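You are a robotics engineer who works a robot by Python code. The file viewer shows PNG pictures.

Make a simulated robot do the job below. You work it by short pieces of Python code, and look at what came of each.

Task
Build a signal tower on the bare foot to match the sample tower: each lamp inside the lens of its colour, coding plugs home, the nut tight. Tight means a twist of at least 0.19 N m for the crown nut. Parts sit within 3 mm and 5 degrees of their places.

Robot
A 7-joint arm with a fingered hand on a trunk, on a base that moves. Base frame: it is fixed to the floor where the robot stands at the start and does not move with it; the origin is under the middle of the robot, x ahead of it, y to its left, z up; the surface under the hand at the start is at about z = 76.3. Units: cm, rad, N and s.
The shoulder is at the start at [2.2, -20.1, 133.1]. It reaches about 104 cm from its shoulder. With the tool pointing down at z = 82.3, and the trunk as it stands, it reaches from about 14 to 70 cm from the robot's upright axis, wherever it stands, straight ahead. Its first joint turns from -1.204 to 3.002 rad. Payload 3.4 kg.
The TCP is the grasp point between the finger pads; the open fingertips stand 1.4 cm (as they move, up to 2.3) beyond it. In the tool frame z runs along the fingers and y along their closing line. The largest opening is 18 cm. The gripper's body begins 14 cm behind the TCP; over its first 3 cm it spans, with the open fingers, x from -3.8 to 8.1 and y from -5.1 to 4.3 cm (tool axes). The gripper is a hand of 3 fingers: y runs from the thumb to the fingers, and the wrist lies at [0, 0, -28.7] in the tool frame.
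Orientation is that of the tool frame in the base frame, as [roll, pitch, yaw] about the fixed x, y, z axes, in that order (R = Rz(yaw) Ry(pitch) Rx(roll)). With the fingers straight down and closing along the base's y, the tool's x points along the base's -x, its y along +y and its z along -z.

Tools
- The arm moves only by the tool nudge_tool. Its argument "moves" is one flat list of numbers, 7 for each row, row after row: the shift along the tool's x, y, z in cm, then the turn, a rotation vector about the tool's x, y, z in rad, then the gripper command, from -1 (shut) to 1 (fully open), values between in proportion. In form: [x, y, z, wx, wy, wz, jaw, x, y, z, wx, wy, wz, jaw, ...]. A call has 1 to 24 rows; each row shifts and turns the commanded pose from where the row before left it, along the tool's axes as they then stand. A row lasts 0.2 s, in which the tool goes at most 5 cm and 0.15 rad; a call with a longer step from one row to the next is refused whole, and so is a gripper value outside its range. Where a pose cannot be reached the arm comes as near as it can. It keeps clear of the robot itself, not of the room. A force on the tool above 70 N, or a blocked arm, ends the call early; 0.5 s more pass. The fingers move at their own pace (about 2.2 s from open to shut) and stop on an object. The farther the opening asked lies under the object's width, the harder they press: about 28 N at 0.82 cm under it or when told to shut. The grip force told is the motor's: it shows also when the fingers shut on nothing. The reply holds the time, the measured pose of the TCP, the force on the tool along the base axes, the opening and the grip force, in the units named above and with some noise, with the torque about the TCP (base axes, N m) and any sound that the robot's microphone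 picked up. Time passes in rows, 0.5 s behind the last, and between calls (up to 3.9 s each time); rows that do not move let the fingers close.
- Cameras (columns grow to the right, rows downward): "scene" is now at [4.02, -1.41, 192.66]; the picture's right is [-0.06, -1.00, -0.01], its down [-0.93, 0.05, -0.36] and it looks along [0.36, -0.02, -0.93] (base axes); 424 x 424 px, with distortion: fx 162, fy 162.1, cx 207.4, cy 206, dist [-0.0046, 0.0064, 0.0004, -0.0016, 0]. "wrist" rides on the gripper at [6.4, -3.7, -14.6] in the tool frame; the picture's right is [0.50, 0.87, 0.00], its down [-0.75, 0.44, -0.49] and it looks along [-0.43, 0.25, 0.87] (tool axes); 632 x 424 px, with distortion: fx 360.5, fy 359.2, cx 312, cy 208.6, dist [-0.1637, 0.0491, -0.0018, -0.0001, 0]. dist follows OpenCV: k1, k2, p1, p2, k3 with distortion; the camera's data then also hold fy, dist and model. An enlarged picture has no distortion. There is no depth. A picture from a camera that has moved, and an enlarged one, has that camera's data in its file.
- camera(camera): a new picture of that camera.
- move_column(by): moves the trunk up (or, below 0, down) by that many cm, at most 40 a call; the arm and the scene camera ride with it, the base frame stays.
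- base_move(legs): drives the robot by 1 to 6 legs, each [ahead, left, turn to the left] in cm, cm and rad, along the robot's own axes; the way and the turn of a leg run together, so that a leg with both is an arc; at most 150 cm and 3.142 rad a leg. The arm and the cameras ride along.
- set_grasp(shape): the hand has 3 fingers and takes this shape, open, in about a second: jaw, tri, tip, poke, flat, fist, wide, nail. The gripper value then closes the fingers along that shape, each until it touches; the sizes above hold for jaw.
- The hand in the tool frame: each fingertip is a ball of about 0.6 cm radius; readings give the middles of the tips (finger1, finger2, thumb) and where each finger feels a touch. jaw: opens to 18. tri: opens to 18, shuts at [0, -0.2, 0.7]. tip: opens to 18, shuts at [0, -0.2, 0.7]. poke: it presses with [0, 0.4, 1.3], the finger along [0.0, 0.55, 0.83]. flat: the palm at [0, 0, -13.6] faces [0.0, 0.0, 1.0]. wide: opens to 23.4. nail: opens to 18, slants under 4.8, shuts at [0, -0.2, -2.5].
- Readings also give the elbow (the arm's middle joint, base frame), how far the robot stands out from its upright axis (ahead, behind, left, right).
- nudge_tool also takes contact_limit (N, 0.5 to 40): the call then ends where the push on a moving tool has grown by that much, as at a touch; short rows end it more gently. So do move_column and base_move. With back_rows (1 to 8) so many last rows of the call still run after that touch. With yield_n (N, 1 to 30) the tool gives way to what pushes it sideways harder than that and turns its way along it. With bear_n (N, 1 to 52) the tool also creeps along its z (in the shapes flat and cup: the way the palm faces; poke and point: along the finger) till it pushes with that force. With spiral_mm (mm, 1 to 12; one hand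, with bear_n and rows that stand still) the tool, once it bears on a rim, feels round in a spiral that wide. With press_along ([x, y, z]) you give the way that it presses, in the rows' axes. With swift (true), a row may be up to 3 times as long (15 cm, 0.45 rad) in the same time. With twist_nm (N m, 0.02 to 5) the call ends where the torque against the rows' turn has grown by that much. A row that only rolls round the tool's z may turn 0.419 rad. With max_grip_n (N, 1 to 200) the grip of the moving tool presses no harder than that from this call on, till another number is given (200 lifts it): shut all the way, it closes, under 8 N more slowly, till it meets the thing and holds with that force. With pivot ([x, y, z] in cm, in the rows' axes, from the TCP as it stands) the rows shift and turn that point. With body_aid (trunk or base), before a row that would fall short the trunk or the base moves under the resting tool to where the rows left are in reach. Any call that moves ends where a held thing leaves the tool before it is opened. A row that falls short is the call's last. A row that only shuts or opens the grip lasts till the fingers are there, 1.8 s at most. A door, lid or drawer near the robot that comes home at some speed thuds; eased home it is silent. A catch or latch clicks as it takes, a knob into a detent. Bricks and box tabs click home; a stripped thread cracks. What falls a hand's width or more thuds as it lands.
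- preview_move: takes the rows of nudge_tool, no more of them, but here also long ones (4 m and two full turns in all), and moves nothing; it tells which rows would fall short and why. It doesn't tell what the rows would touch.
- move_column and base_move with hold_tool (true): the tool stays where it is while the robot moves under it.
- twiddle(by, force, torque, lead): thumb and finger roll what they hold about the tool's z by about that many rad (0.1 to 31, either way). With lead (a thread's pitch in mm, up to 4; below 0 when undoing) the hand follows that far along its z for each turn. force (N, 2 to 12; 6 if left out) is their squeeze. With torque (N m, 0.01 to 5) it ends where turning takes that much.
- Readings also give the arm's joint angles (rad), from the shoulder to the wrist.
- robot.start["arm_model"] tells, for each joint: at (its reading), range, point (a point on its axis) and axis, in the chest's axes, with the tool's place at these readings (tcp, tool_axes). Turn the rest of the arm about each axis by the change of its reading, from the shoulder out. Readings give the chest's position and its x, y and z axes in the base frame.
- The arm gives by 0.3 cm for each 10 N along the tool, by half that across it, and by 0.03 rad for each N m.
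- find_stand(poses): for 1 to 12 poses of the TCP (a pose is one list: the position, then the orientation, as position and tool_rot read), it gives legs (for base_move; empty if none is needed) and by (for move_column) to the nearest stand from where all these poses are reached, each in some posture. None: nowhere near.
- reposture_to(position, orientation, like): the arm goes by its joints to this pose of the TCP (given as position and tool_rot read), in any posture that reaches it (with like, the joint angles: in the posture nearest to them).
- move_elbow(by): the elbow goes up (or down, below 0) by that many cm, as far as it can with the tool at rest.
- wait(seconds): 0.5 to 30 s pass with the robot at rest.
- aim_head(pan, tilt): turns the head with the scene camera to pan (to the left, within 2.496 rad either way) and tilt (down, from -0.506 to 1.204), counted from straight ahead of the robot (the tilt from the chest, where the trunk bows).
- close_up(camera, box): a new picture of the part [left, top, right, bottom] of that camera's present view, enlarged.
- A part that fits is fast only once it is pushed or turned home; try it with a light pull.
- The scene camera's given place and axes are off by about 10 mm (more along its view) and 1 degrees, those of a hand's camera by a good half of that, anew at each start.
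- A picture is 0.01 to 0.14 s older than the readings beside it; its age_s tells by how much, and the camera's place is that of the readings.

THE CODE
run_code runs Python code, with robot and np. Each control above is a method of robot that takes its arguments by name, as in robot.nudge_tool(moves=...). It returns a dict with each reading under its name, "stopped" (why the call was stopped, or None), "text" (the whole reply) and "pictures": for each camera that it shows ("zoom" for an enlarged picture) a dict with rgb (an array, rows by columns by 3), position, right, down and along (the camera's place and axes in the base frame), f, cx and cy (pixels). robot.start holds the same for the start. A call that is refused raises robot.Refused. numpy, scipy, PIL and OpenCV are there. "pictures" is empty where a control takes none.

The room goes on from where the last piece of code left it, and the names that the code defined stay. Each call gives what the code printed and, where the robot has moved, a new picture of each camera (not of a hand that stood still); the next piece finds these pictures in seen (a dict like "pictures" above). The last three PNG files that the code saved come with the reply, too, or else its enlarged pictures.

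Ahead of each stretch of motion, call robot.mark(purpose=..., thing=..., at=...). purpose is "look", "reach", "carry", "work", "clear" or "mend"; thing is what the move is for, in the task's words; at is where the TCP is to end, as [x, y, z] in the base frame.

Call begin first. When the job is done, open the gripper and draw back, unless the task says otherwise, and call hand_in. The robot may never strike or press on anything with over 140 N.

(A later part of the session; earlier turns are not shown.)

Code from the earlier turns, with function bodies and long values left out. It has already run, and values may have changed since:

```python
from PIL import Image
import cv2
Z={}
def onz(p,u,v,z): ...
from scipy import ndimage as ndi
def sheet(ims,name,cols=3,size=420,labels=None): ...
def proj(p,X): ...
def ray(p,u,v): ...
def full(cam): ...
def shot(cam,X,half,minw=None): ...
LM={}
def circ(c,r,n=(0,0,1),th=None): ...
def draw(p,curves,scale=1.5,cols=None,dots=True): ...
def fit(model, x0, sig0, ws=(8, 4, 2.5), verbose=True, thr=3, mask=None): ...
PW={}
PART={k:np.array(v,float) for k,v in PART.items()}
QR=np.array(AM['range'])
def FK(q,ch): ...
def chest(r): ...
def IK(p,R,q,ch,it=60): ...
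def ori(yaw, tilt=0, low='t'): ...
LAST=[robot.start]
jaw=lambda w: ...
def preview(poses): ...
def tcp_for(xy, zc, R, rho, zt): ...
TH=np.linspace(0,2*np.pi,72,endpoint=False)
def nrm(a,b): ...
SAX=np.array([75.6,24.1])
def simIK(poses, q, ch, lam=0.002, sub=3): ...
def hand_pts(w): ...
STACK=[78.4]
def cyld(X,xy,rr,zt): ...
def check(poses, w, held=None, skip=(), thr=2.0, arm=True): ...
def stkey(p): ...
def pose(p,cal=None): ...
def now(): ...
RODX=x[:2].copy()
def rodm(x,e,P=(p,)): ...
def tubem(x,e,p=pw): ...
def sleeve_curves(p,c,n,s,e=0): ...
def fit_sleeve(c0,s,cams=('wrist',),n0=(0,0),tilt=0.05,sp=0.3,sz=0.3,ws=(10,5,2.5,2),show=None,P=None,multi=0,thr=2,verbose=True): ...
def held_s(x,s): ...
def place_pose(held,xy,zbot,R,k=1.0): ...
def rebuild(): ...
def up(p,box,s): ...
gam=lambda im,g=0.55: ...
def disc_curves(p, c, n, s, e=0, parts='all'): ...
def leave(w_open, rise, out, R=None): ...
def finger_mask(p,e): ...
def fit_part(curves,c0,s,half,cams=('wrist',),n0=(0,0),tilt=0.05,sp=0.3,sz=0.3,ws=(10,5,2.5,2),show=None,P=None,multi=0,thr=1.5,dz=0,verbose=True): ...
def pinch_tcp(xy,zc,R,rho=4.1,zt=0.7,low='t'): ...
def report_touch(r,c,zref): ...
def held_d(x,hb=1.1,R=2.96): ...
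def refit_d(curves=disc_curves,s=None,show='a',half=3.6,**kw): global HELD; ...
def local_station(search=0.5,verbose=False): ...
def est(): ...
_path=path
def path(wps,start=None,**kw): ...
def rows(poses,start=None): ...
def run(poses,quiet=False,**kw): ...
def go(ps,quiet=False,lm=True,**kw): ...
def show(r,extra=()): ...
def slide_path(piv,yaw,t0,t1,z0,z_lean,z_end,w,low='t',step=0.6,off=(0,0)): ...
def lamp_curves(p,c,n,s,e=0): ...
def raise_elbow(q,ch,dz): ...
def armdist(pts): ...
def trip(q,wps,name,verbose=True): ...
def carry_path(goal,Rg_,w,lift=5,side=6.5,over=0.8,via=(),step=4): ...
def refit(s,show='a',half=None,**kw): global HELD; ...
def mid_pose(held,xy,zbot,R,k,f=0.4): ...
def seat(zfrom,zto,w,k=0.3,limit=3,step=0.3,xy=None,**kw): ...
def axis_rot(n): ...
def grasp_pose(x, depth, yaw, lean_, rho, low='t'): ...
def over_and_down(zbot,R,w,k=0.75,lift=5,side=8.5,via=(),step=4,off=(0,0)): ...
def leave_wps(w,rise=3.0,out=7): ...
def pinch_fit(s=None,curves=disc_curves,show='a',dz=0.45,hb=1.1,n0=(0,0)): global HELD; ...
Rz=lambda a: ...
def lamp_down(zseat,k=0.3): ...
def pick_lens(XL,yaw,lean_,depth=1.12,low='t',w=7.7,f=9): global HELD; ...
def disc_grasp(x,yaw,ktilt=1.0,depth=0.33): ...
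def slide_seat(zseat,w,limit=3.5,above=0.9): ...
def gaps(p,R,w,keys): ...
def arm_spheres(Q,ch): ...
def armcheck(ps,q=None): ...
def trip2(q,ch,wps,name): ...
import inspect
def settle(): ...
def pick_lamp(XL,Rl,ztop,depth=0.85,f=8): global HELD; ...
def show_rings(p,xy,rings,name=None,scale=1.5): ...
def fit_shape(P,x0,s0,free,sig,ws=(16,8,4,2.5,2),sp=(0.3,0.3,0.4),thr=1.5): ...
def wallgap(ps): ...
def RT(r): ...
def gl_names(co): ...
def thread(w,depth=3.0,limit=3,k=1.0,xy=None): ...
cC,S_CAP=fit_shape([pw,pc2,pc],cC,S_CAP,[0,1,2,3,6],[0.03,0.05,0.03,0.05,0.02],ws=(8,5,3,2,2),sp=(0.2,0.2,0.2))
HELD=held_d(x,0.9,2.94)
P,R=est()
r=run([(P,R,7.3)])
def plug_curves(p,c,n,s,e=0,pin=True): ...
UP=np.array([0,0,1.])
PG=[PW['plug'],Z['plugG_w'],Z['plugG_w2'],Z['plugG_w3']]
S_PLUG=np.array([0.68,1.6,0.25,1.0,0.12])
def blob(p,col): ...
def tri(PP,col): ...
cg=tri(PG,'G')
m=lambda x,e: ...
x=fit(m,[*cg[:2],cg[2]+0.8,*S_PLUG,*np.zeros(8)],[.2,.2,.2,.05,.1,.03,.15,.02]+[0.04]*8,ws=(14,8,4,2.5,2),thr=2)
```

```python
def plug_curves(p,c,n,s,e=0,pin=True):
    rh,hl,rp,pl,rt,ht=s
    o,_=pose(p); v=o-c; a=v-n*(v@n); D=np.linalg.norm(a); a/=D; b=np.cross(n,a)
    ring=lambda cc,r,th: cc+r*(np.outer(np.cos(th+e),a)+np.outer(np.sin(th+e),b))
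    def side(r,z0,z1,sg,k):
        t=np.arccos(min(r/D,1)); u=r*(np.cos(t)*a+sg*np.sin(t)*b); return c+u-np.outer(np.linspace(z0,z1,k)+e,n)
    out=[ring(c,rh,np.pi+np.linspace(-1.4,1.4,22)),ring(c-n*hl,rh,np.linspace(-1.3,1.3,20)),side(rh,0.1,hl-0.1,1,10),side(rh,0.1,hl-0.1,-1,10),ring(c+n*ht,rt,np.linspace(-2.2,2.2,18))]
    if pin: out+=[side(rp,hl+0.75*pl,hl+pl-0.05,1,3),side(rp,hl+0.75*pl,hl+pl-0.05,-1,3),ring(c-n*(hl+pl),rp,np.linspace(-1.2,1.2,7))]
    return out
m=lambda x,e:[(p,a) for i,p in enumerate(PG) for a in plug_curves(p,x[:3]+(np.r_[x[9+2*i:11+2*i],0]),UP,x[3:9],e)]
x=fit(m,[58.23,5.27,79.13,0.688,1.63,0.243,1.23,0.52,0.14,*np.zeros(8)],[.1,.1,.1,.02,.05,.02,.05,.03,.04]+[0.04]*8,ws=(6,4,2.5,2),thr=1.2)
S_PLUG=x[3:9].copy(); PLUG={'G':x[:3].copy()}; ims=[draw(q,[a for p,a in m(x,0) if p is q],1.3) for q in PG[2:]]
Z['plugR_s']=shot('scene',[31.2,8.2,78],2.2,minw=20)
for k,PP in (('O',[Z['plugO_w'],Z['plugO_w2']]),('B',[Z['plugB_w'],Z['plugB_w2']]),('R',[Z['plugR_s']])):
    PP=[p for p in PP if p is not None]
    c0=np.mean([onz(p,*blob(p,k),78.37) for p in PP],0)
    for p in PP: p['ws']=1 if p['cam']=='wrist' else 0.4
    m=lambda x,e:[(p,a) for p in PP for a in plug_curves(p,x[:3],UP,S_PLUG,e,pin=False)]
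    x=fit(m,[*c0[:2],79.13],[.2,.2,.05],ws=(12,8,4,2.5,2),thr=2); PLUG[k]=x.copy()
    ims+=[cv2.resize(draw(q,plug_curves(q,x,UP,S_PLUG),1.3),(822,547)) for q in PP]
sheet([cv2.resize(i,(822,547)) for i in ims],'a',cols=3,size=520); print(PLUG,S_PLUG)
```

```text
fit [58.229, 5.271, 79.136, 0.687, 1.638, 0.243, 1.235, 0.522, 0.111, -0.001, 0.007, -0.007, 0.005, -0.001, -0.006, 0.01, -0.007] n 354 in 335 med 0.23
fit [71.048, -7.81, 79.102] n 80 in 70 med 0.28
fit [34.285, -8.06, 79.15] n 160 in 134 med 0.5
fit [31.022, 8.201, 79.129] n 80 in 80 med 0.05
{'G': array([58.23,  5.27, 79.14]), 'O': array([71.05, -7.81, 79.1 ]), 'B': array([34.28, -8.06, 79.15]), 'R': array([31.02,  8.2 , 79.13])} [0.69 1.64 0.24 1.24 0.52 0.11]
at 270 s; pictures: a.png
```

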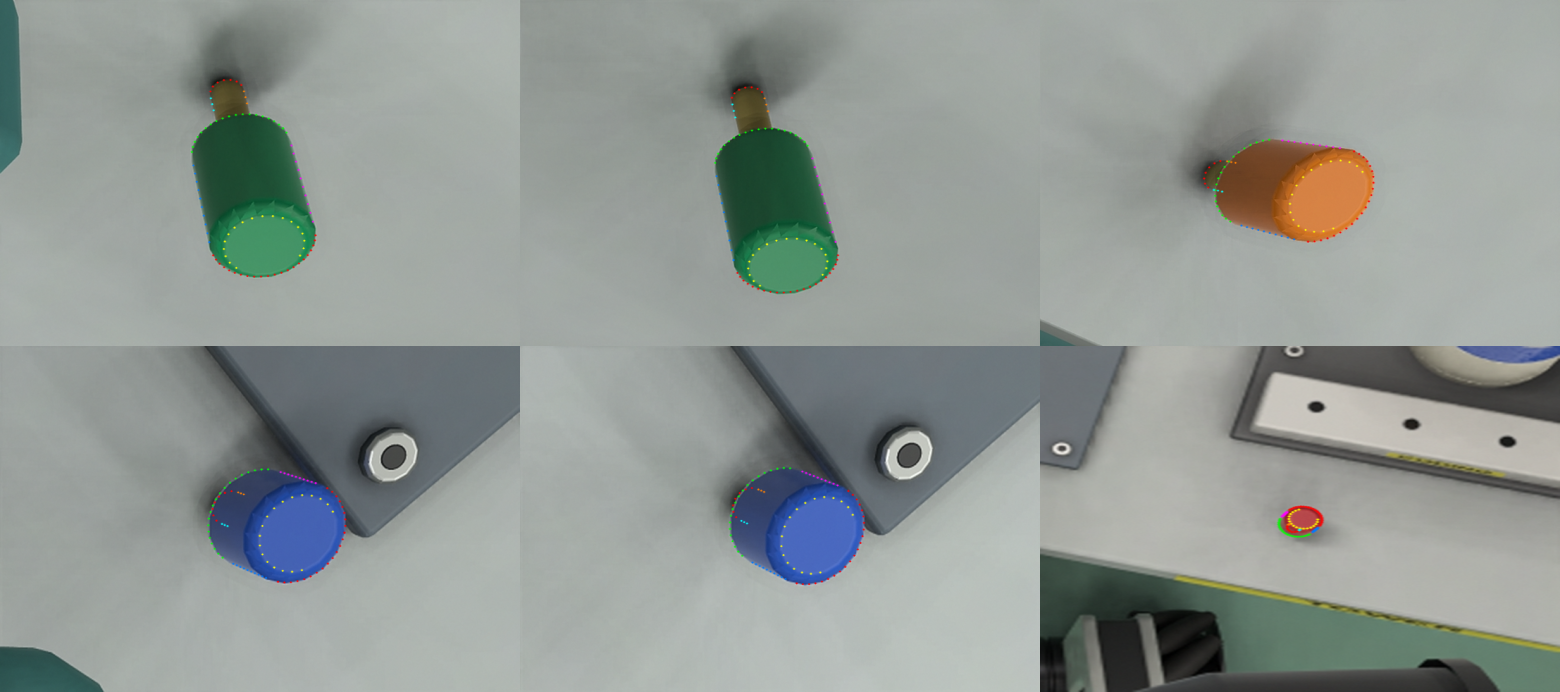

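```python
for k in 'GOBR': PART['plug'+k]=PLUG[k][:2].copy()
SOCK={'G':'H1','R':'H2','B':'H3','O':'H4'}
def plug_pose(c,yaw,ln,low,depth=0.55):
    R=ori(yaw,ln,low); return tcp_for(c[:2],c[2]-depth,R,1.15,0.7),R
def tower_gap(ps,w=3.0):
    H=hand_pts(w); X=np.array([H[:,:3]@p[1].T+p[0] for p in ps]); return (cyld(X,RODX,3.0,104.8)-H[:,3]).min()
for low,y0 in (('1',30),('t',-90)):
  for ln in (10,12,14,17):
    print(low,ln,[round(tower_gap([plug_pose(LM[h]+[0,0,1.64],y0+dy,ln,low)]),1) for h,dy in (('H1',-20),('H1',0),('H2',-14),('H2',0),('H3',0),('H3',18),('H4',0),('H4',25))])
```

```text
1 10 [np.float64(2.1), np.float64(1.0), np.float64(1.5), np.float64(0.8), np.float64(0.5), np.float64(1.5), np.float64(0.6), np.float64(2.1)]
1 12 [np.float64(2.2), np.float64(1.2), np.float64(1.5), np.float64(0.8), np.float64(0.6), np.float64(1.5), np.float64(0.8), np.float64(2.1)]
1 14 [np.float64(2.2), np.float64(1.3), np.float64(1.5), np.float64(0.8), np.float64(0.6), np.float64(1.5), np.float64(1.0), np.float64(2.2)]
1 17 [np.float64(2.3), np.float64(1.3), np.float64(1.6), np.float64(0.9), np.float64(0.7), np.float64(1.6), np.float64(1.1), np.float64(2.3)]
t 10 [np.float64(2.1), np.float64(1.0), np.float64(1.5), np.float64(0.8), np.float64(0.5), np.float64(1.5), np.float64(0.6), np.float64(2.1)]
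t 12 [np.float64(2.2), np.float64(1.2), np.float64(1.5), np.float64(0.8), np.float64(0.6), np.float64(1.5), np.float64(0.8), np.float64(2.1)]
t 14 [np.float64(2.2), np.float64(1.3), np.float64(1.5), np.float64(0.8), np.float64(0.6), np.float64(1.5), np.float64(1.0), np.float64(2.2)]
t 17 [np.float64(2.3), np.float64(1.3), np.float64(1.6), np.float64(0.9), np.float64(0.7), np.float64(1.6), np.float64(1.1), np.float64(2.3)]
at 270 s; pictures: none, as the robot has not moved
```

```python
YAWS={'H1':-22,'H2':-14,'H3':18,'H4':25}
def chain(ch,q,low,y0,ln=13,verbose=False,yp=None):
    yp=yp or {'G':0,'R':-18,'B':18,'O':25}
    res=[]; q=np.array(q,float)
    def leg(wps,name):
        nonlocal q
        P,R,_,_=FK(q,ch); ps=_path([(p,Rr,None) for p,Rr in wps],start=(P,R),step=5,ease=False); s=simIK(ps,q,ch); Q=np.array([a for a,e in s]); S,Rr,pts=arm_spheres(Q,ch)
        mg=np.minimum(Q-QR[:,0],QR[:,1]-Q); q=Q[-1]
        row=(name,(cyld(S,RODX,3,104.8)-Rr).min(),(cyld(S,SAX,3.0,105.8)-Rr).min(),max(e for a,e in s),mg.min(),int(mg.min(0).argmin())+1,tower_gap(ps)); res.append(row)
        if verbose: print('  %-5s tower %.1f sample %.1f err %.1f margin %.2f (j%d) hand %.1f'%row,q,pts[-1,3].round(0))
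    up=lambda pr,h:(pr[0]+[0,0,h],pr[1])
    pk={k:plug_pose(PLUG[k],y0+yp[k],ln,low) for k in 'GRBO'}; so={k:plug_pose(LM[SOCK[k]]+[0,0,1.64],y0+YAWS[SOCK[k]],ln,low) for k in 'GRBO'}
    P,R,_,_=FK(q,ch)
    leg([(np.r_[43.6,4.3,108],R),(np.r_[56,4,107],R),up(pk['G'],10),pk['G']],'G')
    leg([up(pk['G'],4),(np.r_[54,-6,86],pk['G'][1]),(np.r_[43,-10,86],so['B'][1]),(np.r_[33,-3,86],so['B'][1]),(np.r_[33.5,6,85],so['G'][1]),up(so['G'],3),so['G']],'H1')
    leg([up(so['G'],4),up(pk['R'],5),pk['R']],'R')
    leg([up(pk['R'],5),up(so['R'],3),so['R']],'H2')
    leg([up(so['R'],4),(np.r_[33,-1,85],so['B'][1]),up(pk['B'],5),pk['B']],'B')
    leg([up(pk['B'],5),(np.r_[35,0,85],so['B'][1]),up(so['B'],3),so['B']],'H3')
    leg([up(so['B'],4),(np.r_[35,-7,85],so['O'][1]),(np.r_[44,-9,85],so['O'][1]),up(pk['O'],5),pk['O']],'O')
    leg([up(pk['O'],5),(np.r_[44,-9,85],so['O'][1]),(np.r_[36,-5,85],so['O'][1]),up(so['O'],3),so['O']],'H4')
    Rn=ori(y0+40,0)
    leg([up(so['O'],4),(np.r_[40,-10,86],so['O'][1]),(np.r_[63.7,-27.6,83],Rn),(np.r_[63.7,-27.6,77.5],Rn)],'nut')
    leg([(np.r_[63.7,-27.6,83],Rn),(np.r_[46,-3,108],Rn),(np.r_[RODX,108],Rn),(np.r_[RODX,105.5],Rn)],'rod')
    return res
ch=chest(LAST[0]); q0=np.array(LAST[0]['joint angles']); P0_,R0_,_,_=FK(q0,ch)
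import time; t0=time.time()
for low,y0 in (('1',30),):
  for dx,dy,dz in ((0,0,0),(0,0,10),(-6,0,0),(-6,0,8),(-11,0,0),(-11,0,6),(-6,6,0),(-6,-6,0)):
    c2=(ch[0]+[dx,dy,dz],ch[1]); q=q0
    for t in np.linspace(0,1,4)[1:]: q,e=IK(P0_+[0,0,4*t],R0_,q,(ch[0]+t*np.array([dx,dy,dz]),ch[1]))
    res=chain(c2,q,low,y0)
    print(low,(dx,dy,dz),'tower %.1f sample %.1f err %.1f'%(min(r_[1] for r_ in res),min(r_[2] for r_ in res),max(r_[3] for r_ in res)),' '.join('%s:%.2f/j%d'%(r_[0],r_[4],r_[5]) for r_ in res))
print(time.time()-t0)
```

```text
1 (0, 0, 0) tower -1.5 sample 18.7 err 8.2 G:0.23/j6 H1:0.03/j3 R:0.03/j7 H2:0.03/j7 B:0.04/j7 H3:0.03/j1 O:0.04/j4 H4:0.06/j4 nut:0.08/j4 rod:0.21/j4
1 (0, 0, 10) tower -1.4 sample 18.9 err 0.5 G:0.37/j4 H1:0.03/j7 R:0.03/j5 H2:0.03/j7 B:0.05/j5 H3:0.11/j5 O:0.20/j5 H4:0.20/j5 nut:0.28/j5 rod:0.25/j4
1 (-6, 0, 0) tower -1.3 sample 19.7 err 0.0 G:0.21/j6 H1:0.06/j4 R:0.10/j7 H2:0.11/j7 B:0.09/j4 H3:0.14/j4 O:0.17/j4 H4:0.21/j4 nut:0.23/j4 rod:0.12/j6
1 (-6, 0, 8) tower -1.3 sample 19.9 err 0.0 G:0.37/j6 H1:0.07/j7 R:0.06/j7 H2:0.06/j7 B:0.25/j4 H3:0.29/j4 O:0.33/j4 H4:0.36/j4 nut:0.38/j4 rod:0.42/j4
1 (-11, 0, 0) tower -1.2 sample 20.5 err 0.0 G:0.21/j6 H1:0.14/j7 R:0.11/j7 H2:0.12/j7 B:0.22/j4 H3:0.27/j4 O:0.30/j4 H4:0.34/j4 nut:0.36/j4 rod:0.21/j6
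1 (-11, 0, 6) tower -1.2 sample 20.7 err 0.0 G:0.32/j6 H1:0.17/j7 R:0.14/j7 H2:0.15/j7 B:0.33/j4 H3:0.37/j4 O:0.41/j4 H4:0.45/j4 nut:0.03/j4 rod:0.36/j6
1 (-6, 6, 0) tower -1.3 sample 20.2 err 0.0 G:0.25/j6 H1:0.05/j7 R:0.05/j7 H2:0.06/j7 B:0.12/j4 H3:0.19/j4 O:0.21/j4 H4:0.26/j4 nut:0.28/j4 rod:0.29/j6
1 (-6, -6, 0) tower -1.4 sample 19.3 err 0.0 G:0.18/j6 H1:0.06/j4 R:0.06/j7 H2:0.07/j7 B:0.09/j4 H3:0.12/j4 O:0.15/j4 H4:0.19/j4 nut:0.21/j4 rod:0.11/j6
0.920285701751709
at 270 s; pictures: none, as the robot has not moved
```

```python
def at_stand(dx,dy,dz):
    c2=(ch[0]+[dx,dy,dz],ch[1]); q=q0
    for t in np.linspace(0,1,4)[1:]: q,e=IK(P0_+[0,0,4*t],R0_,q,(ch[0]+t*np.array([dx,dy,dz]),ch[1]))
    return c2,q
for low,y0,d in (('1',30,(-10,0,3)),('t',270,(-10,0,3))):
    print(low,d); c2,q=at_stand(*d); chain(c2,q,low,y0,verbose=True)
```

```text
1 (-10, 0, 3)
  G     tower -1.2 sample 20.4 err 0.0 margin 0.27 (j6) hand 0.2 [ 0.82  0.93 -1.18  1.45 -2.16  1.14  1.94] [ 32. -22. 120.]
  H1    tower 1.2 sample 22.7 err 0.0 margin 0.13 (j7) hand 0.9 [ 0.63  0.94 -1.18  2.05 -2.44  1.49  2.84] [ 28. -23. 117.]
  R     tower 4.6 sample 33.2 err 0.0 margin 0.10 (j7) hand 3.6 [ 0.55  0.97 -1.25  2.17 -2.55  1.48  2.89] [ 27. -25. 116.]
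  H2    tower 0.1 sample 33.0 err 0.0 margin 0.11 (j7) hand 1.5 [ 0.62  1.07 -1.21  2.08 -2.43  1.37  2.69] [ 27. -27. 119.]
  B     tower 3.7 sample 34.5 err 0.0 margin 0.25 (j4) hand 1.7 [ 0.53  1.5  -1.35  2.1  -2.37  0.78  2.02] [ 20. -36. 131.]
  H3    tower 1.0 sample 36.6 err 0.0 margin 0.29 (j4) hand 1.5 [ 0.62  1.26 -1.27  2.09 -2.35  1.07  2.07] [ 25. -31. 125.]
  O     tower 5.0 sample 26.1 err 0.0 margin 0.33 (j4) hand 2.0 [ 0.88  0.89 -1.12  0.79 -1.72  0.98  0.77] [ 33. -20. 120.]
  H4    tower 3.8 sample 26.9 err 0.0 margin 0.36 (j4) hand 2.2 [ 0.6   1.36 -1.28  2.07 -2.28  0.93  1.87] [ 23. -33. 128.]
  nut   tower 7.3 sample 40.6 err 0.0 margin 0.38 (j4) hand 2.4 [ 0.85  0.98 -1.15  0.47 -1.56  1.13  0.1 ] [ 32. -23. 121.]
  rod   tower 20.6 sample 36.2 err 0.0 margin 0.29 (j6) hand -1.0 [ 1.12  1.21 -1.08  1.99 -1.69  1.69  1.43] [ 30. -29. 130.]
t (-10, 0, 3)
  G     tower -1.3 sample 20.0 err 0.0 margin 0.27 (j6) hand 0.2 [ 1.02  0.95 -1.48  1.44 -2.06  1.03 -2.17] [ 34. -21. 123.]
  H1    tower 1.3 sample 22.3 err 0.0 margin 0.21 (j4) hand -1.8 [ 0.88  0.95 -1.48  2.04 -2.38  1.4  -1.23] [ 32. -22. 120.]
  R     tower 4.6 sample 32.9 err 0.0 margin 0.28 (j4) hand 3.6 [ 0.81  0.97 -1.54  2.16 -2.5   1.41 -1.16] [ 30. -23. 119.]
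  H2    tower 0.2 sample 32.7 err 0.0 margin 0.27 (j4) hand 1.5 [ 0.89  1.07 -1.52  2.08 -2.38  1.29 -1.39] [ 30. -26. 123.]
  B     tower 3.7 sample 34.2 err 0.0 margin 0.25 (j4) hand 1.7 [ 0.85  1.49 -1.69  2.1  -2.37  0.77 -2.14] [ 21. -35. 132.]
  H3    tower 0.7 sample 36.2 err 0.0 margin 0.29 (j4) hand 1.5 [ 0.93  1.26 -1.61  2.09 -2.34  1.01 -2.03] [ 27. -30. 127.]
  O     tower 4.8 sample 27.2 err 10.9 margin 0.04 (j7) hand 2.0 [ 1.27  1.02 -1.87  1.04 -1.66  0.73 -2.96] [ 34. -23. 129.]
  H4    tower 2.7 sample 27.4 err 6.8 margin 0.04 (j7) hand 2.2 [ 1.5   1.28 -2.29  2.07 -2.3   0.78 -2.1 ] [ 28. -30. 133.]
  nut   tower 6.8 sample 35.7 err 62.4 margin 0.03 (j3) hand 2.4 [ 1.95  1.35 -2.54  1.5  -1.8   0.75 -2.97] [ 26. -32. 137.]
  rod   tower 13.4 sample 36.1 err 45.6 margin 0.03 (j3) hand -1.0 [ 1.8   1.23 -1.89  1.99 -1.55  1.44 -2.75] [ 30. -29. 139.]
at 270 s; pictures: none, as the robot has not moved
```

```python
def chain(ch,q,ln=13,verbose=False,Y=None):
    Y=Y or {'G':107,'R':20,'B':48,'O':70,'H1':12,'H2':17,'H3':45,'H4':55}; low='1'
    res=[]; q=np.array(q,float)
    def leg(wps,name):
        nonlocal q
        P,R,_,_=FK(q,ch); ps=_path([(p,Rr,None) for p,Rr in wps],start=(P,R),step=5,ease=False); s=simIK(ps,q,ch); Q=np.array([a for a,e in s]); S,Rr,pts=arm_spheres(Q,ch)
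        mg=np.minimum(Q-QR[:,0],QR[:,1]-Q); q=Q[-1]; D=cyld(S,RODX,3,104.8)-Rr
        row=(name,D.min(),(cyld(S,SAX,3.0,105.8)-Rr).min(),max(e for a,e in s),mg.min(),int(mg.min(0).argmin())+1,tower_gap(ps)); res.append(row)
        if verbose: print('  %-5s tower %.1f sample %.1f err %.1f margin %.2f (j%d) hand %.1f'%row,q,pts[-1,3].round(0),'sphere',D.min(0).argmin(),S[D.min(1).argmin(),D.min(0).argmin()].round(1))
    up=lambda pr,h:(pr[0]+[0,0,h],pr[1])
    pk={k:plug_pose(PLUG[k],Y[k],ln,low) for k in 'GRBO'}; so={k:plug_pose(LM[SOCK[k]]+[0,0,1.64],Y[SOCK[k]],ln,low) for k in 'GRBO'}
    P,R,_,_=FK(q,ch)
    leg([(np.r_[43.6,4.3,108.5],R),(np.r_[57,4,107],R),up(pk['G'],14),pk['G']],'G')
    leg([up(pk['G'],4),(np.r_[54,-6,86],pk['G'][1]),(np.r_[42,-9,86],ori(80,ln,low)),(np.r_[33,-2,86],so['B'][1]),(np.r_[33,7,85],so['G'][1]),up(so['G'],3),so['G']],'H1')
    leg([up(so['G'],4),up(pk['R'],5),pk['R']],'R')
    leg([up(pk['R'],5),up(so['R'],3),so['R']],'H2')
    leg([up(so['R'],4),(np.r_[33,-1,85],so['B'][1]),up(pk['B'],5),pk['B']],'B')
    leg([up(pk['B'],5),(np.r_[35,0,85],so['B'][1]),up(so['B'],3),so['B']],'H3')
    leg([up(so['B'],4),(np.r_[35,-7,85],so['O'][1]),(np.r_[44,-9,85],so['O'][1]),up(pk['O'],5),pk['O']],'O')
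    leg([up(pk['O'],5),(np.r_[44,-9,85],so['O'][1]),(np.r_[36,-5,85],so['O'][1]),up(so['O'],3),so['O']],'H4')
    Rn=ori(60,0)
    leg([up(so['O'],4),(np.r_[40,-10,86],so['O'][1]),(np.r_[63.7,-27.6,83],Rn),(np.r_[63.7,-27.6,77.5],Rn)],'nut')
    leg([(np.r_[63.7,-27.6,83],Rn),(np.r_[48,-5,108.5],Rn),(np.r_[RODX,108.5],Rn),(np.r_[RODX,106.5],Rn)],'rod')
    return res
for ln,d in ((17,(-11,0,3)),(20,(-12,0,3))):
    print(ln,d); c2,q=at_stand(*d); chain(c2,q,ln,verbose=True)
for ln in (17,20):
  for d in ((-8,0,0),(-8,0,6),(-11,0,0),(-11,4,0),(-11,-4,0),(-14,0,0),(-14,-4,0),(-14,0,-4)):
    c2,q=at_stand(*d); res=chain(c2,q,ln)
    print(ln,d,'tower %.1f sample %.1f err %.1f'%(min(r_[1] for r_ in res),min(r_[2] for r_ in res),max(r_[3] for r_ in res)),' '.join('%s:%.2f/j%d'%(r_[0],r_[4],r_[5]) for r_ in res))
```

```text
17 (-11, 0, 3)
  G     tower 4.8 sample 23.8 err 0.0 margin 0.26 (j6) hand 1.5 [ 0.77  0.97 -1.13  1.2  -1.64  0.99  0.12] [ 30. -23. 120.] sphere 20 [ 55.7  -2.  107. ]
  H1    tower 2.5 sample 25.8 err 0.0 margin 0.18 (j4) hand 2.2 [ 0.55  0.92 -1.11  2.07 -2.55  1.53  2.76] [ 26. -23. 115.] sphere 16 [ 34.4   7.8 110.6]
  R     tower 5.8 sample 35.3 err 0.0 margin 0.20 (j5) hand 3.4 [ 0.48  0.98 -1.19  2.2  -2.66  1.48  2.76] [ 24. -25. 115.] sphere 16 [ 33.    7.4 114.1]
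  H2    tower 1.4 sample 34.8 err 0.0 margin 0.23 (j4) hand 1.5 [ 0.54  1.04 -1.12  2.11 -2.53  1.41  2.67] [ 25. -27. 118.] sphere 17 [ 35.2   6.7 110.2]
  B     tower 4.6 sample 36.1 err 0.0 margin 0.22 (j4) hand 1.7 [ 0.42  1.51 -1.26  2.11 -2.48  0.74  2.1 ] [ 19. -36. 131.] sphere 17 [ 34.7   5.7 114.1]
  H3    tower 2.2 sample 38.3 err 0.0 margin 0.27 (j4) hand 1.4 [ 0.52  1.26 -1.17  2.12 -2.45  1.07  2.16] [ 23. -32. 124.] sphere 17 [ 35.4  -1.4 110. ]
  O     tower 5.9 sample 28.9 err 0.0 margin 0.31 (j4) hand 1.9 [ 0.83  0.88 -1.02  0.71 -1.62  0.96  0.35] [ 32. -20. 119.] sphere 17 [ 35.   -3.4 113.8]
  H4    tower 5.1 sample 29.5 err 0.0 margin 0.35 (j4) hand 2.3 [ 0.49  1.38 -1.18  2.09 -2.36  0.88  1.9 ] [ 21. -34. 128.] sphere 17 [ 36.   -7.  109.7]
  nut   tower 8.3 sample 42.3 err 0.0 margin 0.33 (j4) hand 2.5 [ 0.86  0.92 -1.04  0.37 -1.65  1.16  0.22] [ 32. -21. 121.] sphere 17 [ 36.3  -8.7 113.7]
  rod   tower 21.7 sample 37.0 err 0.0 margin 0.25 (j6) hand -0.0 [ 1.07  1.18 -0.98  1.96 -1.7   1.75  1.58] [ 29. -28. 129.] sphere 20 [ 55.2 -14.8 124.8]
20 (-12, 0, 3)
  G     tower 5.2 sample 25.1 err 0.0 margin 0.26 (j6) hand 1.5 [ 0.74  0.96 -1.1   1.15 -1.57  0.96  0.04] [ 28. -23. 119.] sphere 20 [ 55.5  -3.4 106.6]
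  H1    tower 3.6 sample 27.0 err 0.0 margin 0.17 (j4) hand 2.2 [ 0.52  0.9  -1.08  2.08 -2.63  1.56  2.76] [ 25. -23. 114.] sphere 16 [ 32.9   8.2 110.4]
  R     tower 6.7 sample 36.5 err 0.0 margin 0.13 (j5) hand 3.5 [ 0.44  0.96 -1.16  2.21 -2.73  1.51  2.75] [ 23. -25. 115.] sphere 16 [ 31.5   7.8 113.9]
  H2    tower 2.5 sample 36.0 err 0.0 margin 0.21 (j5) hand 1.6 [ 0.5   1.03 -1.09  2.12 -2.6   1.44  2.68] [ 24. -26. 117.] sphere 17 [ 33.6   7.  110. ]
  B     tower 5.4 sample 37.4 err 0.0 margin 0.21 (j4) hand 1.8 [ 0.38  1.51 -1.23  2.12 -2.57  0.71  2.17] [ 18. -36. 131.] sphere 17 [ 33.2   6.  113.9]
  H3    tower 3.2 sample 39.7 err 0.0 margin 0.26 (j4) hand 1.5 [ 0.48  1.26 -1.14  2.13 -2.52  1.04  2.19] [ 21. -32. 124.] sphere 17 [ 33.9  -1.6 109.8]
  O     tower 6.6 sample 30.1 err 0.0 margin 0.30 (j4) hand 1.9 [ 0.8   0.87 -0.98  0.69 -1.59  0.92  0.29] [ 30. -20. 119.] sphere 17 [ 33.6  -3.6 113.7]
  H4    tower 6.1 sample 30.7 err 0.0 margin 0.35 (j4) hand 2.3 [ 0.44  1.39 -1.15  2.09 -2.43  0.83  1.94] [ 20. -34. 128.] sphere 17 [ 34.6  -7.4 109.5]
  nut   tower 9.0 sample 42.7 err 0.0 margin 0.19 (j4) hand 2.6 [ 0.91  0.85 -1.    0.22 -1.7   1.17  0.14] [ 32. -19. 121.] sphere 17 [ 35.   -9.1 113.5]
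  rod   tower 21.7 sample 37.1 err 0.0 margin 0.23 (j6) hand -0.0 [ 1.05  1.16 -0.95  1.93 -1.71  1.76  1.56] [ 29. -28. 129.] sphere 20 [ 55.2 -14.8 124.8]
17 (-8, 0, 0) tower 1.5 sample 23.9 err 0.0 G:0.21/j6 H1:0.06/j4 R:0.12/j4 H2:0.11/j4 B:0.09/j4 H3:0.14/j4 O:0.18/j4 H4:0.22/j4 nut:0.24/j4 rod:0.19/j6
17 (-8, 0, 6) tower 1.4 sample 23.8 err 0.0 G:0.32/j6 H1:0.15/j7 R:0.10/j5 H2:0.17/j5 B:0.21/j4 H3:0.25/j4 O:0.29/j4 H4:0.33/j4 nut:0.35/j4 rod:0.34/j6
17 (-11, 0, 0) tower 1.4 sample 23.9 err 0.0 G:0.20/j6 H1:0.13/j4 R:0.18/j4 H2:0.18/j4 B:0.16/j4 H3:0.22/j4 O:0.26/j4 H4:0.30/j4 nut:0.32/j4 rod:0.17/j6
17 (-11, 4, 0) tower 1.4 sample 23.8 err 0.0 G:0.22/j6 H1:0.13/j4 R:0.15/j4 H2:0.15/j4 B:0.18/j4 H3:0.25/j4 O:0.28/j4 H4:0.34/j4 nut:0.27/j4 rod:0.20/j6
17 (-11, -4, 0) tower 1.4 sample 23.9 err 0.0 G:0.18/j6 H1:0.13/j4 R:0.22/j7 H2:0.22/j4 B:0.17/j4 H3:0.20/j4 O:0.24/j4 H4:0.28/j4 nut:0.30/j4 rod:0.14/j6
17 (-14, 0, 0) tower 1.4 sample 23.8 err 0.2 G:0.19/j6 H1:0.21/j4 R:0.25/j4 H2:0.24/j4 B:0.24/j4 H3:0.30/j4 O:0.34/j4 H4:0.38/j4 nut:0.08/j4 rod:0.08/j6
17 (-14, -4, 0) tower 1.4 sample 23.8 err 0.0 G:0.18/j6 H1:0.21/j4 R:0.28/j5 H2:0.28/j4 B:0.24/j4 H3:0.28/j4 O:0.32/j4 H4:0.36/j4 nut:0.33/j4 rod:0.14/j6
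17 (-14, 0, -4) tower 1.4 sample 23.8 err 0.0 G:0.11/j6 H1:0.15/j4 R:0.19/j4 H2:0.18/j4 B:0.18/j4 H3:0.24/j4 O:0.28/j4 H4:0.32/j4 nut:0.33/j4 rod:0.04/j6
20 (-8, 0, 0) tower 2.6 sample 25.2 err 1.2 G:0.21/j6 H1:0.05/j4 R:0.09/j4 H2:0.09/j4 B:0.06/j4 H3:0.11/j4 O:0.15/j4 H4:0.19/j4 nut:0.21/j4 rod:0.15/j6
20 (-8, 0, 6) tower 2.7 sample 25.1 err 0.0 G:0.32/j6 H1:0.14/j7 R:0.03/j7 H2:0.04/j7 B:0.07/j5 H3:0.17/j5 O:0.26/j5 H4:0.24/j5 nut:0.32/j4 rod:0.44/j6
20 (-11, 0, 0) tower 2.6 sample 25.1 err 0.0 G:0.20/j6 H1:0.10/j4 R:0.15/j4 H2:0.15/j4 B:0.13/j4 H3:0.18/j4 O:0.23/j4 H4:0.27/j4 nut:0.29/j4 rod:0.16/j6
20 (-11, 4, 0) tower 2.6 sample 25.0 err 0.0 G:0.22/j6 H1:0.10/j4 R:0.12/j4 H2:0.12/j4 B:0.14/j4 H3:0.21/j4 O:0.24/j4 H4:0.31/j4 nut:0.27/j4 rod:0.18/j6
20 (-11, -4, 0) tower 2.5 sample 25.2 err 0.0 G:0.18/j6 H1:0.10/j4 R:0.15/j5 H2:0.19/j4 B:0.13/j4 H3:0.17/j4 O:0.21/j4 H4:0.25/j4 nut:0.27/j4 rod:0.13/j6
20 (-14, 0, 0) tower 2.5 sample 25.1 err 0.1 G:0.19/j6 H1:0.17/j4 R:0.21/j5 H2:0.21/j4 B:0.21/j4 H3:0.26/j4 O:0.31/j4 H4:0.35/j4 nut:0.03/j4 rod:0.08/j6
20 (-14, -4, 0) tower 2.5 sample 25.1 err 0.0 G:0.18/j6 H1:0.17/j4 R:0.19/j5 H2:0.25/j4 B:0.21/j4 H3:0.24/j4 O:0.29/j4 H4:0.33/j4 nut:0.33/j4 rod:0.13/j6
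20 (-14, 0, -4) tower 2.5 sample 25.1 err 0.0 G:0.11/j6 H1:0.11/j4 R:0.15/j4 H2:0.15/j4 B:0.15/j4 H3:0.20/j4 O:0.25/j4 H4:0.29/j4 nut:0.31/j4 rod:0.05/j6
at 270 s; pictures: none, as the robot has not moved
```

```python
full('scene'); q=np.array(LAST[0]['joint angles']); S,Rr,pts=arm_spheres(q[None],ch); print(pts[0].round(1), S[0,15:].round(1))
p=shot('scene',S[0,17],16,minw=40); im=cv2.resize(p['rgb'],None,fx=2,fy=2,interpolation=cv2.INTER_CUBIC); o,_=pose(p)
for i in list(range(14,21)):
    c=S[0,i]; v=c-o; uv=(proj(p,circ(c,Rr[i],v))+.5)*2; cv2.polylines(im,[uv.astype(np.int32)],False,(255,0,0) if i>=18 else (0,0,255),1,cv2.LINE_AA)
for c in pts[0,4:]:
    uv=(proj(p,c[None])[0]+.5)*2; cv2.circle(im,tuple(uv.astype(int)),4,(0,255,0),-1)
Image.fromarray(im).save('a.png')
```

```text
[[ 11.2   6.2 133.2]
 [ 13.7  -0.9 133.2]
 [ 20.5 -10.1 131.7]
 [ 38.8 -29.9 128.6]
 [ 44.5 -19.6 130. ]
 [ 43.4   5.2 133.1]
 [ 43.4   5.2 127.6]] [[ 47.8  -2.7 132.3]
 [ 48.8   0.5 132.7]
 [ 49.9   3.7 133.1]
 [ 46.7   4.4 133.1]
 [ 43.4   5.2 133.1]
 [ 42.1   5.5 133.1]]
at 270 s; pictures: a.png
```

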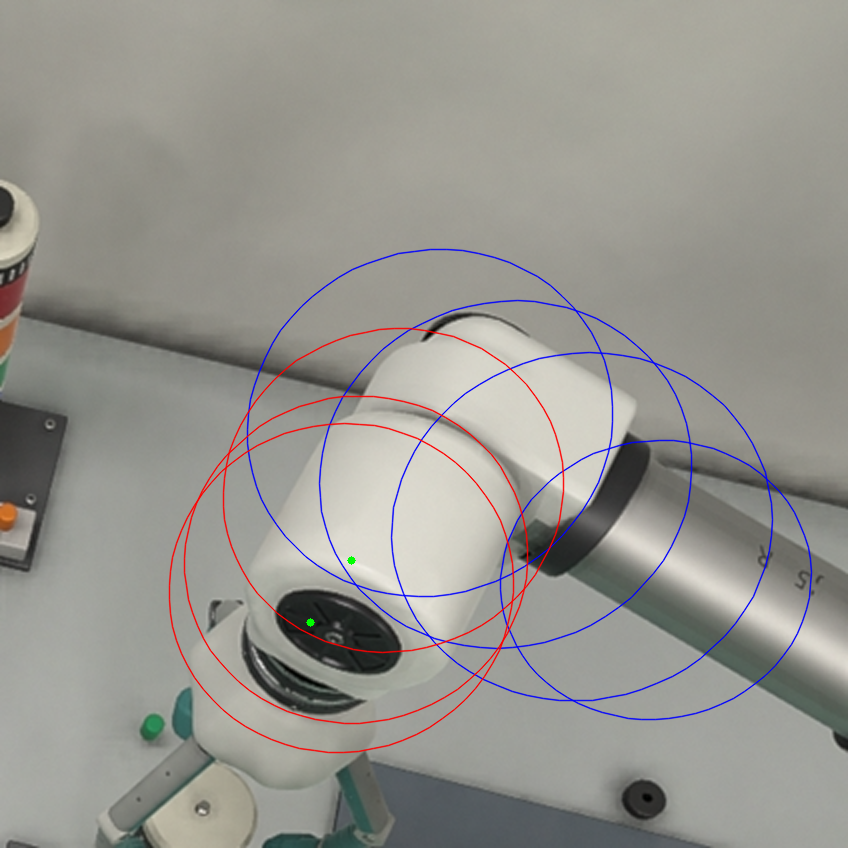

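```python
LN=16
def plug_pose(c,yaw,ln=LN,low='1',depth=0.45):
    R=ori(yaw,ln,low); return tcp_for(c[:2],c[2]-depth,R,1.2,0.7),R
def armcheck(ps,q=None,ch=None):
    ch=ch or chest(LAST[0]); s=simIK(ps,LAST[0]['joint angles'] if q is None else q,ch); Q=np.array([a for a,e in s]); S,Rr,pts=arm_spheres(Q,ch); mg=np.minimum(Q-QR[:,0],QR[:,1]-Q)
    print('arm: q',Q[-1],'elbow',pts[-1,3].round(0),'gap tower %.1f'%(cyld(S,RODX,3,104.8)-Rr).min(),'sample %.1f'%(cyld(S,SAX,3.0,105.8)-Rr).min(),'err %.1f'%max(e for a,e in s),'margin %.2f j%d'%(mg.min(),mg.min(0).argmin()+1)); return Q[-1]
P,R=est()
g,Rg_=plug_pose(PLUG['G'],107)
ps=path([(P+[0,0,3.6],R,7.3),(np.array([55.5,4.5,107.]),R,6),(g+[0,0,14],Rg_,3.1),(g+[0,0,3.5],Rg_,3.1)],step=4.5,blend=2.0)
check(ps,7.3,arm=False); q=armcheck(ps+[(g,Rg_,3)]); preview(ps)
c2,q2=at_stand(-12.8,-4.6,0); _=chain(c2,q2,16,verbose=True)
```

```text
clearances under 2.0: {'stack': '0.4@0'} 
arm: q [ 0.75  1.19 -1.23  1.65 -1.75  0.92  0.45] elbow [ 37. -29. 121.] gap tower 4.5 sample 23.8 err 0.0 margin 0.23 j6
10 rows: every row is in reach | fingertips at the last pose, as now bent (base frame): [[57.3, 1.3, 81.1], [55.2, 8.1, 82.8], [62.3, 6.4, 82.8]]
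  G     tower 4.7 sample 23.5 err 0.0 margin 0.18 (j6) hand 1.5 [ 0.85  0.89 -1.11  1.19 -1.72  1.09  0.22] [ 30. -25. 117.] sphere 20 [ 55.7  -1.5 107.2]
  H1    tower 1.9 sample 25.5 err 0.0 margin 0.19 (j4) hand 2.1 [ 0.64  0.81 -1.08  2.03 -2.49  1.64  2.74] [ 27. -24. 111.] sphere 16 [ 34.9   7.4 110.4]
  R     tower 5.2 sample 34.9 err 0.0 margin 0.26 (j7) hand 3.4 [ 0.57  0.87 -1.15  2.17 -2.57  1.6   2.73] [ 25. -26. 111.] sphere 16 [ 33.6   7.1 113.8]
  H2    tower 1.1 sample 34.5 err 0.0 margin 0.27 (j7) hand 1.5 [ 0.62  0.94 -1.08  2.08 -2.46  1.54  2.64] [ 26. -28. 114.] sphere 17 [ 35.6   6.3 110.3]
  B     tower 4.4 sample 35.8 err 0.0 margin 0.22 (j4) hand 1.7 [ 0.49  1.44 -1.18  2.15 -2.37  0.91  2.05] [ 18. -39. 127.] sphere 17 [ 35.2   5.4 114.2]
  H3    tower 2.0 sample 38.0 err 0.0 margin 0.26 (j4) hand 1.4 [ 0.6   1.16 -1.12  2.11 -2.37  1.23  2.13] [ 23. -34. 119.] sphere 17 [ 35.8  -1.5 110.1]
  O     tower 5.7 sample 28.5 err 0.0 margin 0.30 (j4) hand 1.9 [ 0.91  0.82 -1.    0.72 -1.74  1.04  0.45] [ 32. -22. 117.] sphere 17 [ 35.5  -3.4 113.9]
  H4    tower 4.9 sample 29.2 err 0.0 margin 0.34 (j4) hand 2.2 [ 0.57  1.29 -1.12  2.1  -2.29  1.05  1.88] [ 21. -37. 122.] sphere 17 [ 36.4  -6.9 109.8]
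  nut   tower 8.1 sample 41.9 err 0.0 margin 0.36 (j4) hand 2.5 [ 0.9   0.93 -1.02  0.51 -1.75  1.23  0.37] [ 30. -26. 119.] sphere 17 [ 36.7  -8.5 113.8]
  rod   tower 21.7 sample 36.7 err 0.0 margin 0.14 (j6) hand -0.0 [ 1.16  1.03 -0.98  1.87 -1.71  1.85  1.63] [ 31. -28. 126.] sphere 20 [ 55.1 -14.8 124.8]
at 270 s; pictures: scene, wrist
```

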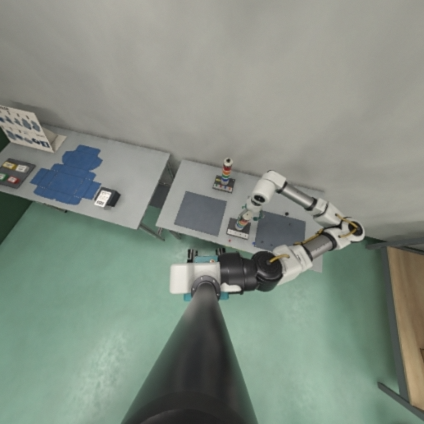

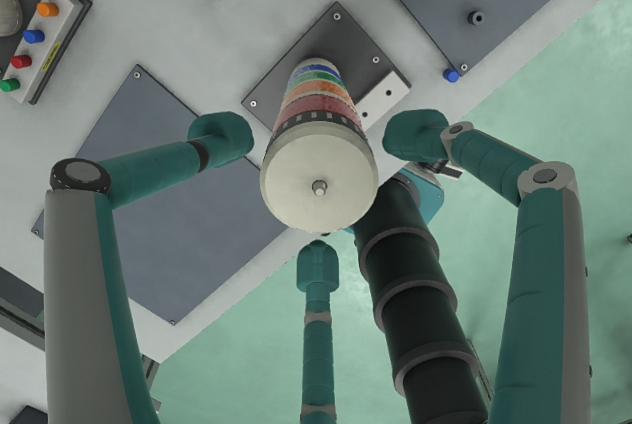

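```python
robot.mark(purpose='reach',thing='green coding plug',at=[float(v) for v in g])
r=go(ps)
def nopin(p,c,n,s,e=0): return plug_curves(p,c,n,s,e,pin=False)
def fit_plug(c,curves=plug_curves,tilt=0.003,sz=0.04,multi=0.15,show='a',n0=(0,0),ws=(14,8,4,2.5,2),**kw):
    return fit_part(curves,c,S_PLUG,1.9,dz=-1.1,n0=n0,tilt=tilt,sz=sz,multi=multi,ws=ws,thr=1.5,show=show,**kw)
xp=fit_plug(PLUG['G'])
```

```text
t 272.6 | F [0.4, 1.2, 0.1] | grip 3.02/0.0N | tips [[1.92, 1.08, 0.72], [-1.83, 1.09, 0.71], [-0.04, -2.16, 0.66]] | q [0.775, 1.218, -1.197, 1.731, -1.756, 0.991, 0.508]
   at [58.12  4.93 82.81] miss [-0.06 -0.13 -0.05] mrad [-1.5  3.1 -4.5] marks 10 elbow [37.04, -30.0, 122.47]
   part at [58.213, 5.296, 79.074] tilt deg [ 0.02 -0.02] score 75 / 93
at 273 s; pictures: scene, wrist, a.png
```

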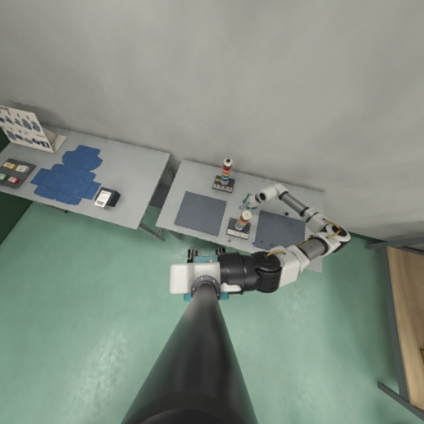

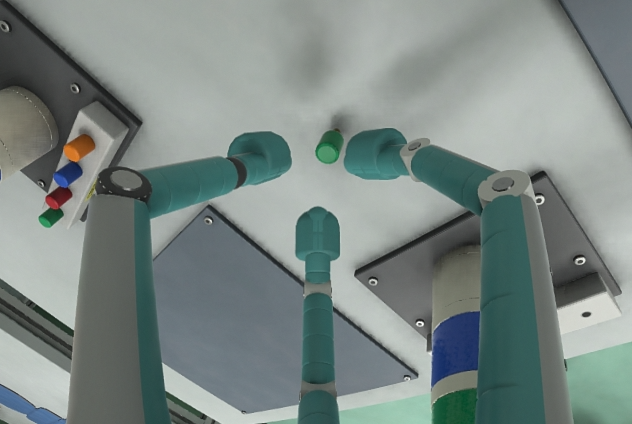

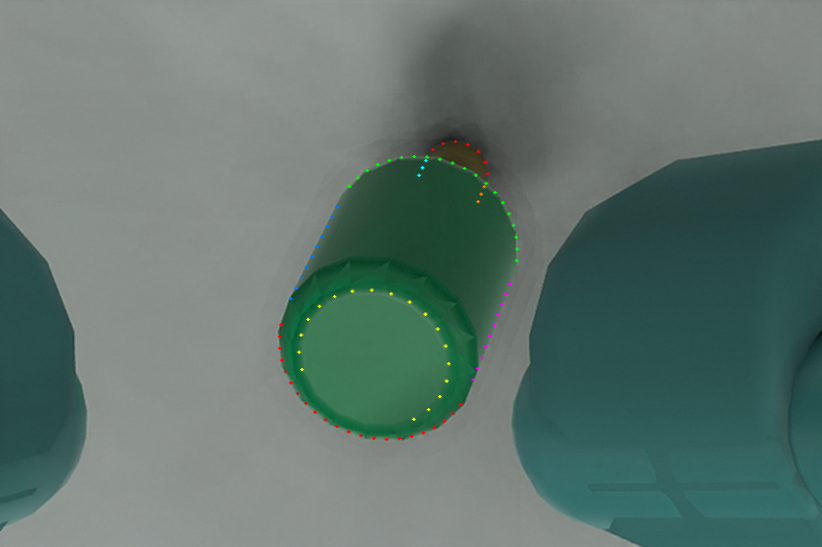

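```python
def tips_now(r):
    P,R=now(); return np.array(r['fingertips'])@R.T+P
def around_plug(c,yaw,w=3.1):
    g,Rg_=plug_pose(c,yaw)
    r=go(path([(g,Rg_,w)],step=1.6))
    x=fit_plug(c); g,_=plug_pose(np.r_[x[:2],0.5*(x[2]+c[2])],yaw); P,R=now()
    T=tips_now(r); print('   to go',(g-P).round(3),'tips radius',np.linalg.norm(T[:,:2]-x[:2],axis=1).round(2),'under shoulder',(x[2]-T[:,2]).round(2)); return x,g-P
xp,dg=around_plug(np.r_[xp[:2],79.11],107)
```

```text
t 273.9 | F [0.7, 0.0, -0.5] | grip 3.02/0.2N | tips [[1.92, 1.08, 0.72], [-1.83, 1.09, 0.71], [-0.04, -2.16, 0.66]] | q [0.733, 1.176, -1.213, 1.665, -1.773, 0.934, 0.475]
   at [58.2   5.15 79.3 ] miss [ 0.03  0.06 -0.03] mrad [3.8 0.2 2.1] marks 7 elbow [37.27, -29.17, 121.1]
   part at [58.187, 5.307, 79.035] tilt deg [-0.07 -0.13] score 80 / 93
   to go [-0.06 -0.05 -0.01] tips radius [2.07 2.09 2.19] under shoulder [1.04 0.12 0.06]
at 274 s; pictures: scene, wrist, a.png
```

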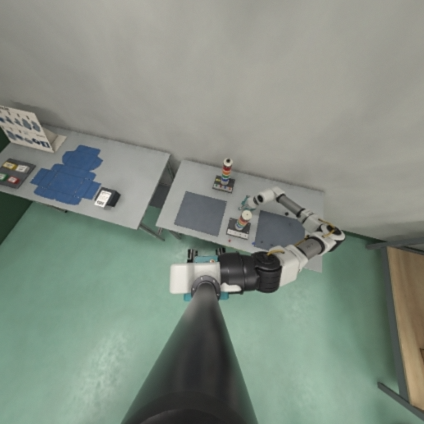

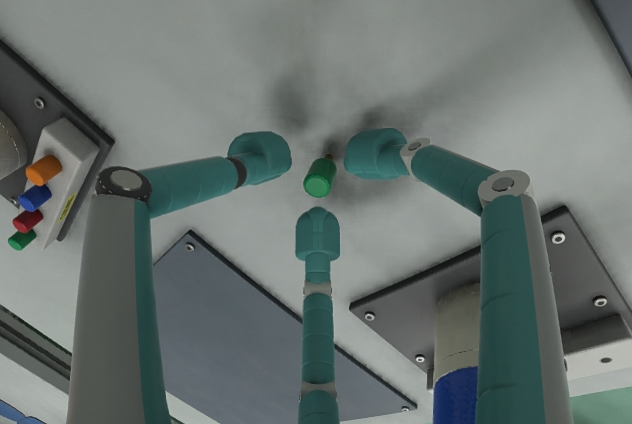

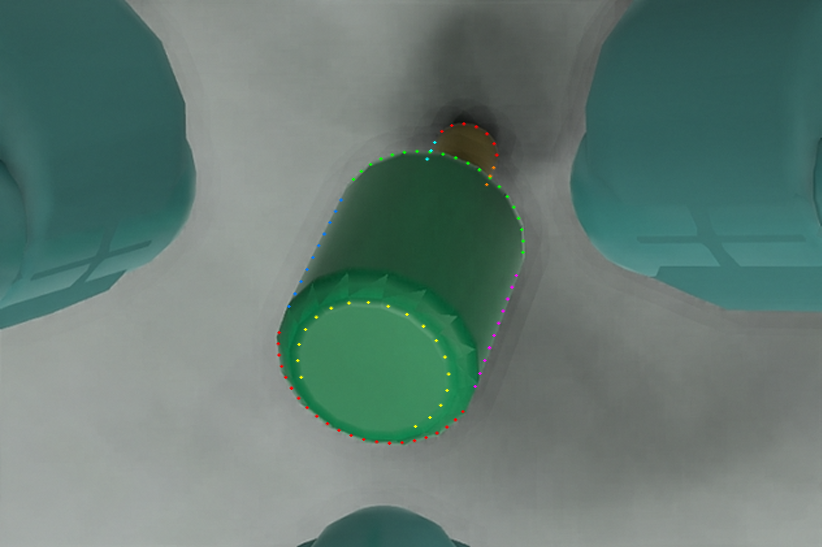

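```python
HPLUG=S_PLUG[1]+S_PLUG[3]
def held_p(x):
    P,R=now(); n=nrm(x[3],x[4]); return (R.T@(x[:3]-n*HPLUG-P),R.T@n,0.69,HPLUG)
def close_plug(x,dg,f=7):
    global HELD
    Pe,Re=est(); g=Pe+dg
    r=go([(g,Re,2.4),(g,Re,0.0)],max_grip_n=f)
    x=fit_plug(x[:3],tilt=0.12,sz=0.1,multi=0.12); HELD=held_p(x); T=tips_now(r); n=nrm(x[3],x[4]); d=T-x[:3]
    print('   tips radius',np.linalg.norm(d-np.outer(d@n,n),axis=1).round(2),'under shoulder',(-d@n).round(2),'lean %.1f'%np.degrees(np.arccos(-HELD[1][2])),HELD[:2]); return x
xp=close_plug(xp,dg+[0,0,-0.07])
```

```text
t 275.3 | F [-0.7, 1.0, -0.3] | grip 0.96/7.1N | tips [[0.91, 0.61, 0.62], [-0.82, 0.65, 0.66], [-0.04, -1.11, 0.7]] | q [0.733, 1.176, -1.213, 1.665, -1.773, 0.934, 0.475] | touch [[0.64, 0.34, 0.79], [-0.65, 0.32, 0.58], [0.07, -0.69, 0.66]]
   at [58.19  5.13 79.29] miss [0.07 0.07 0.05] mrad [1.6 0.8 0.3] marks 7 elbow [37.27, -29.17, 121.1]
   part at [58.18, 5.32, 79.031] tilt deg [-1.84 -4.71] score 40 / 93
   tips radius [1.11 0.99 1.13] under shoulder [0.54 0.28 0.31] lean 11.2 (array([0.39, 0.23, 3.12]), array([-0.18, -0.08, -0.98]))
at 275 s; pictures: scene, wrist, a.png
```

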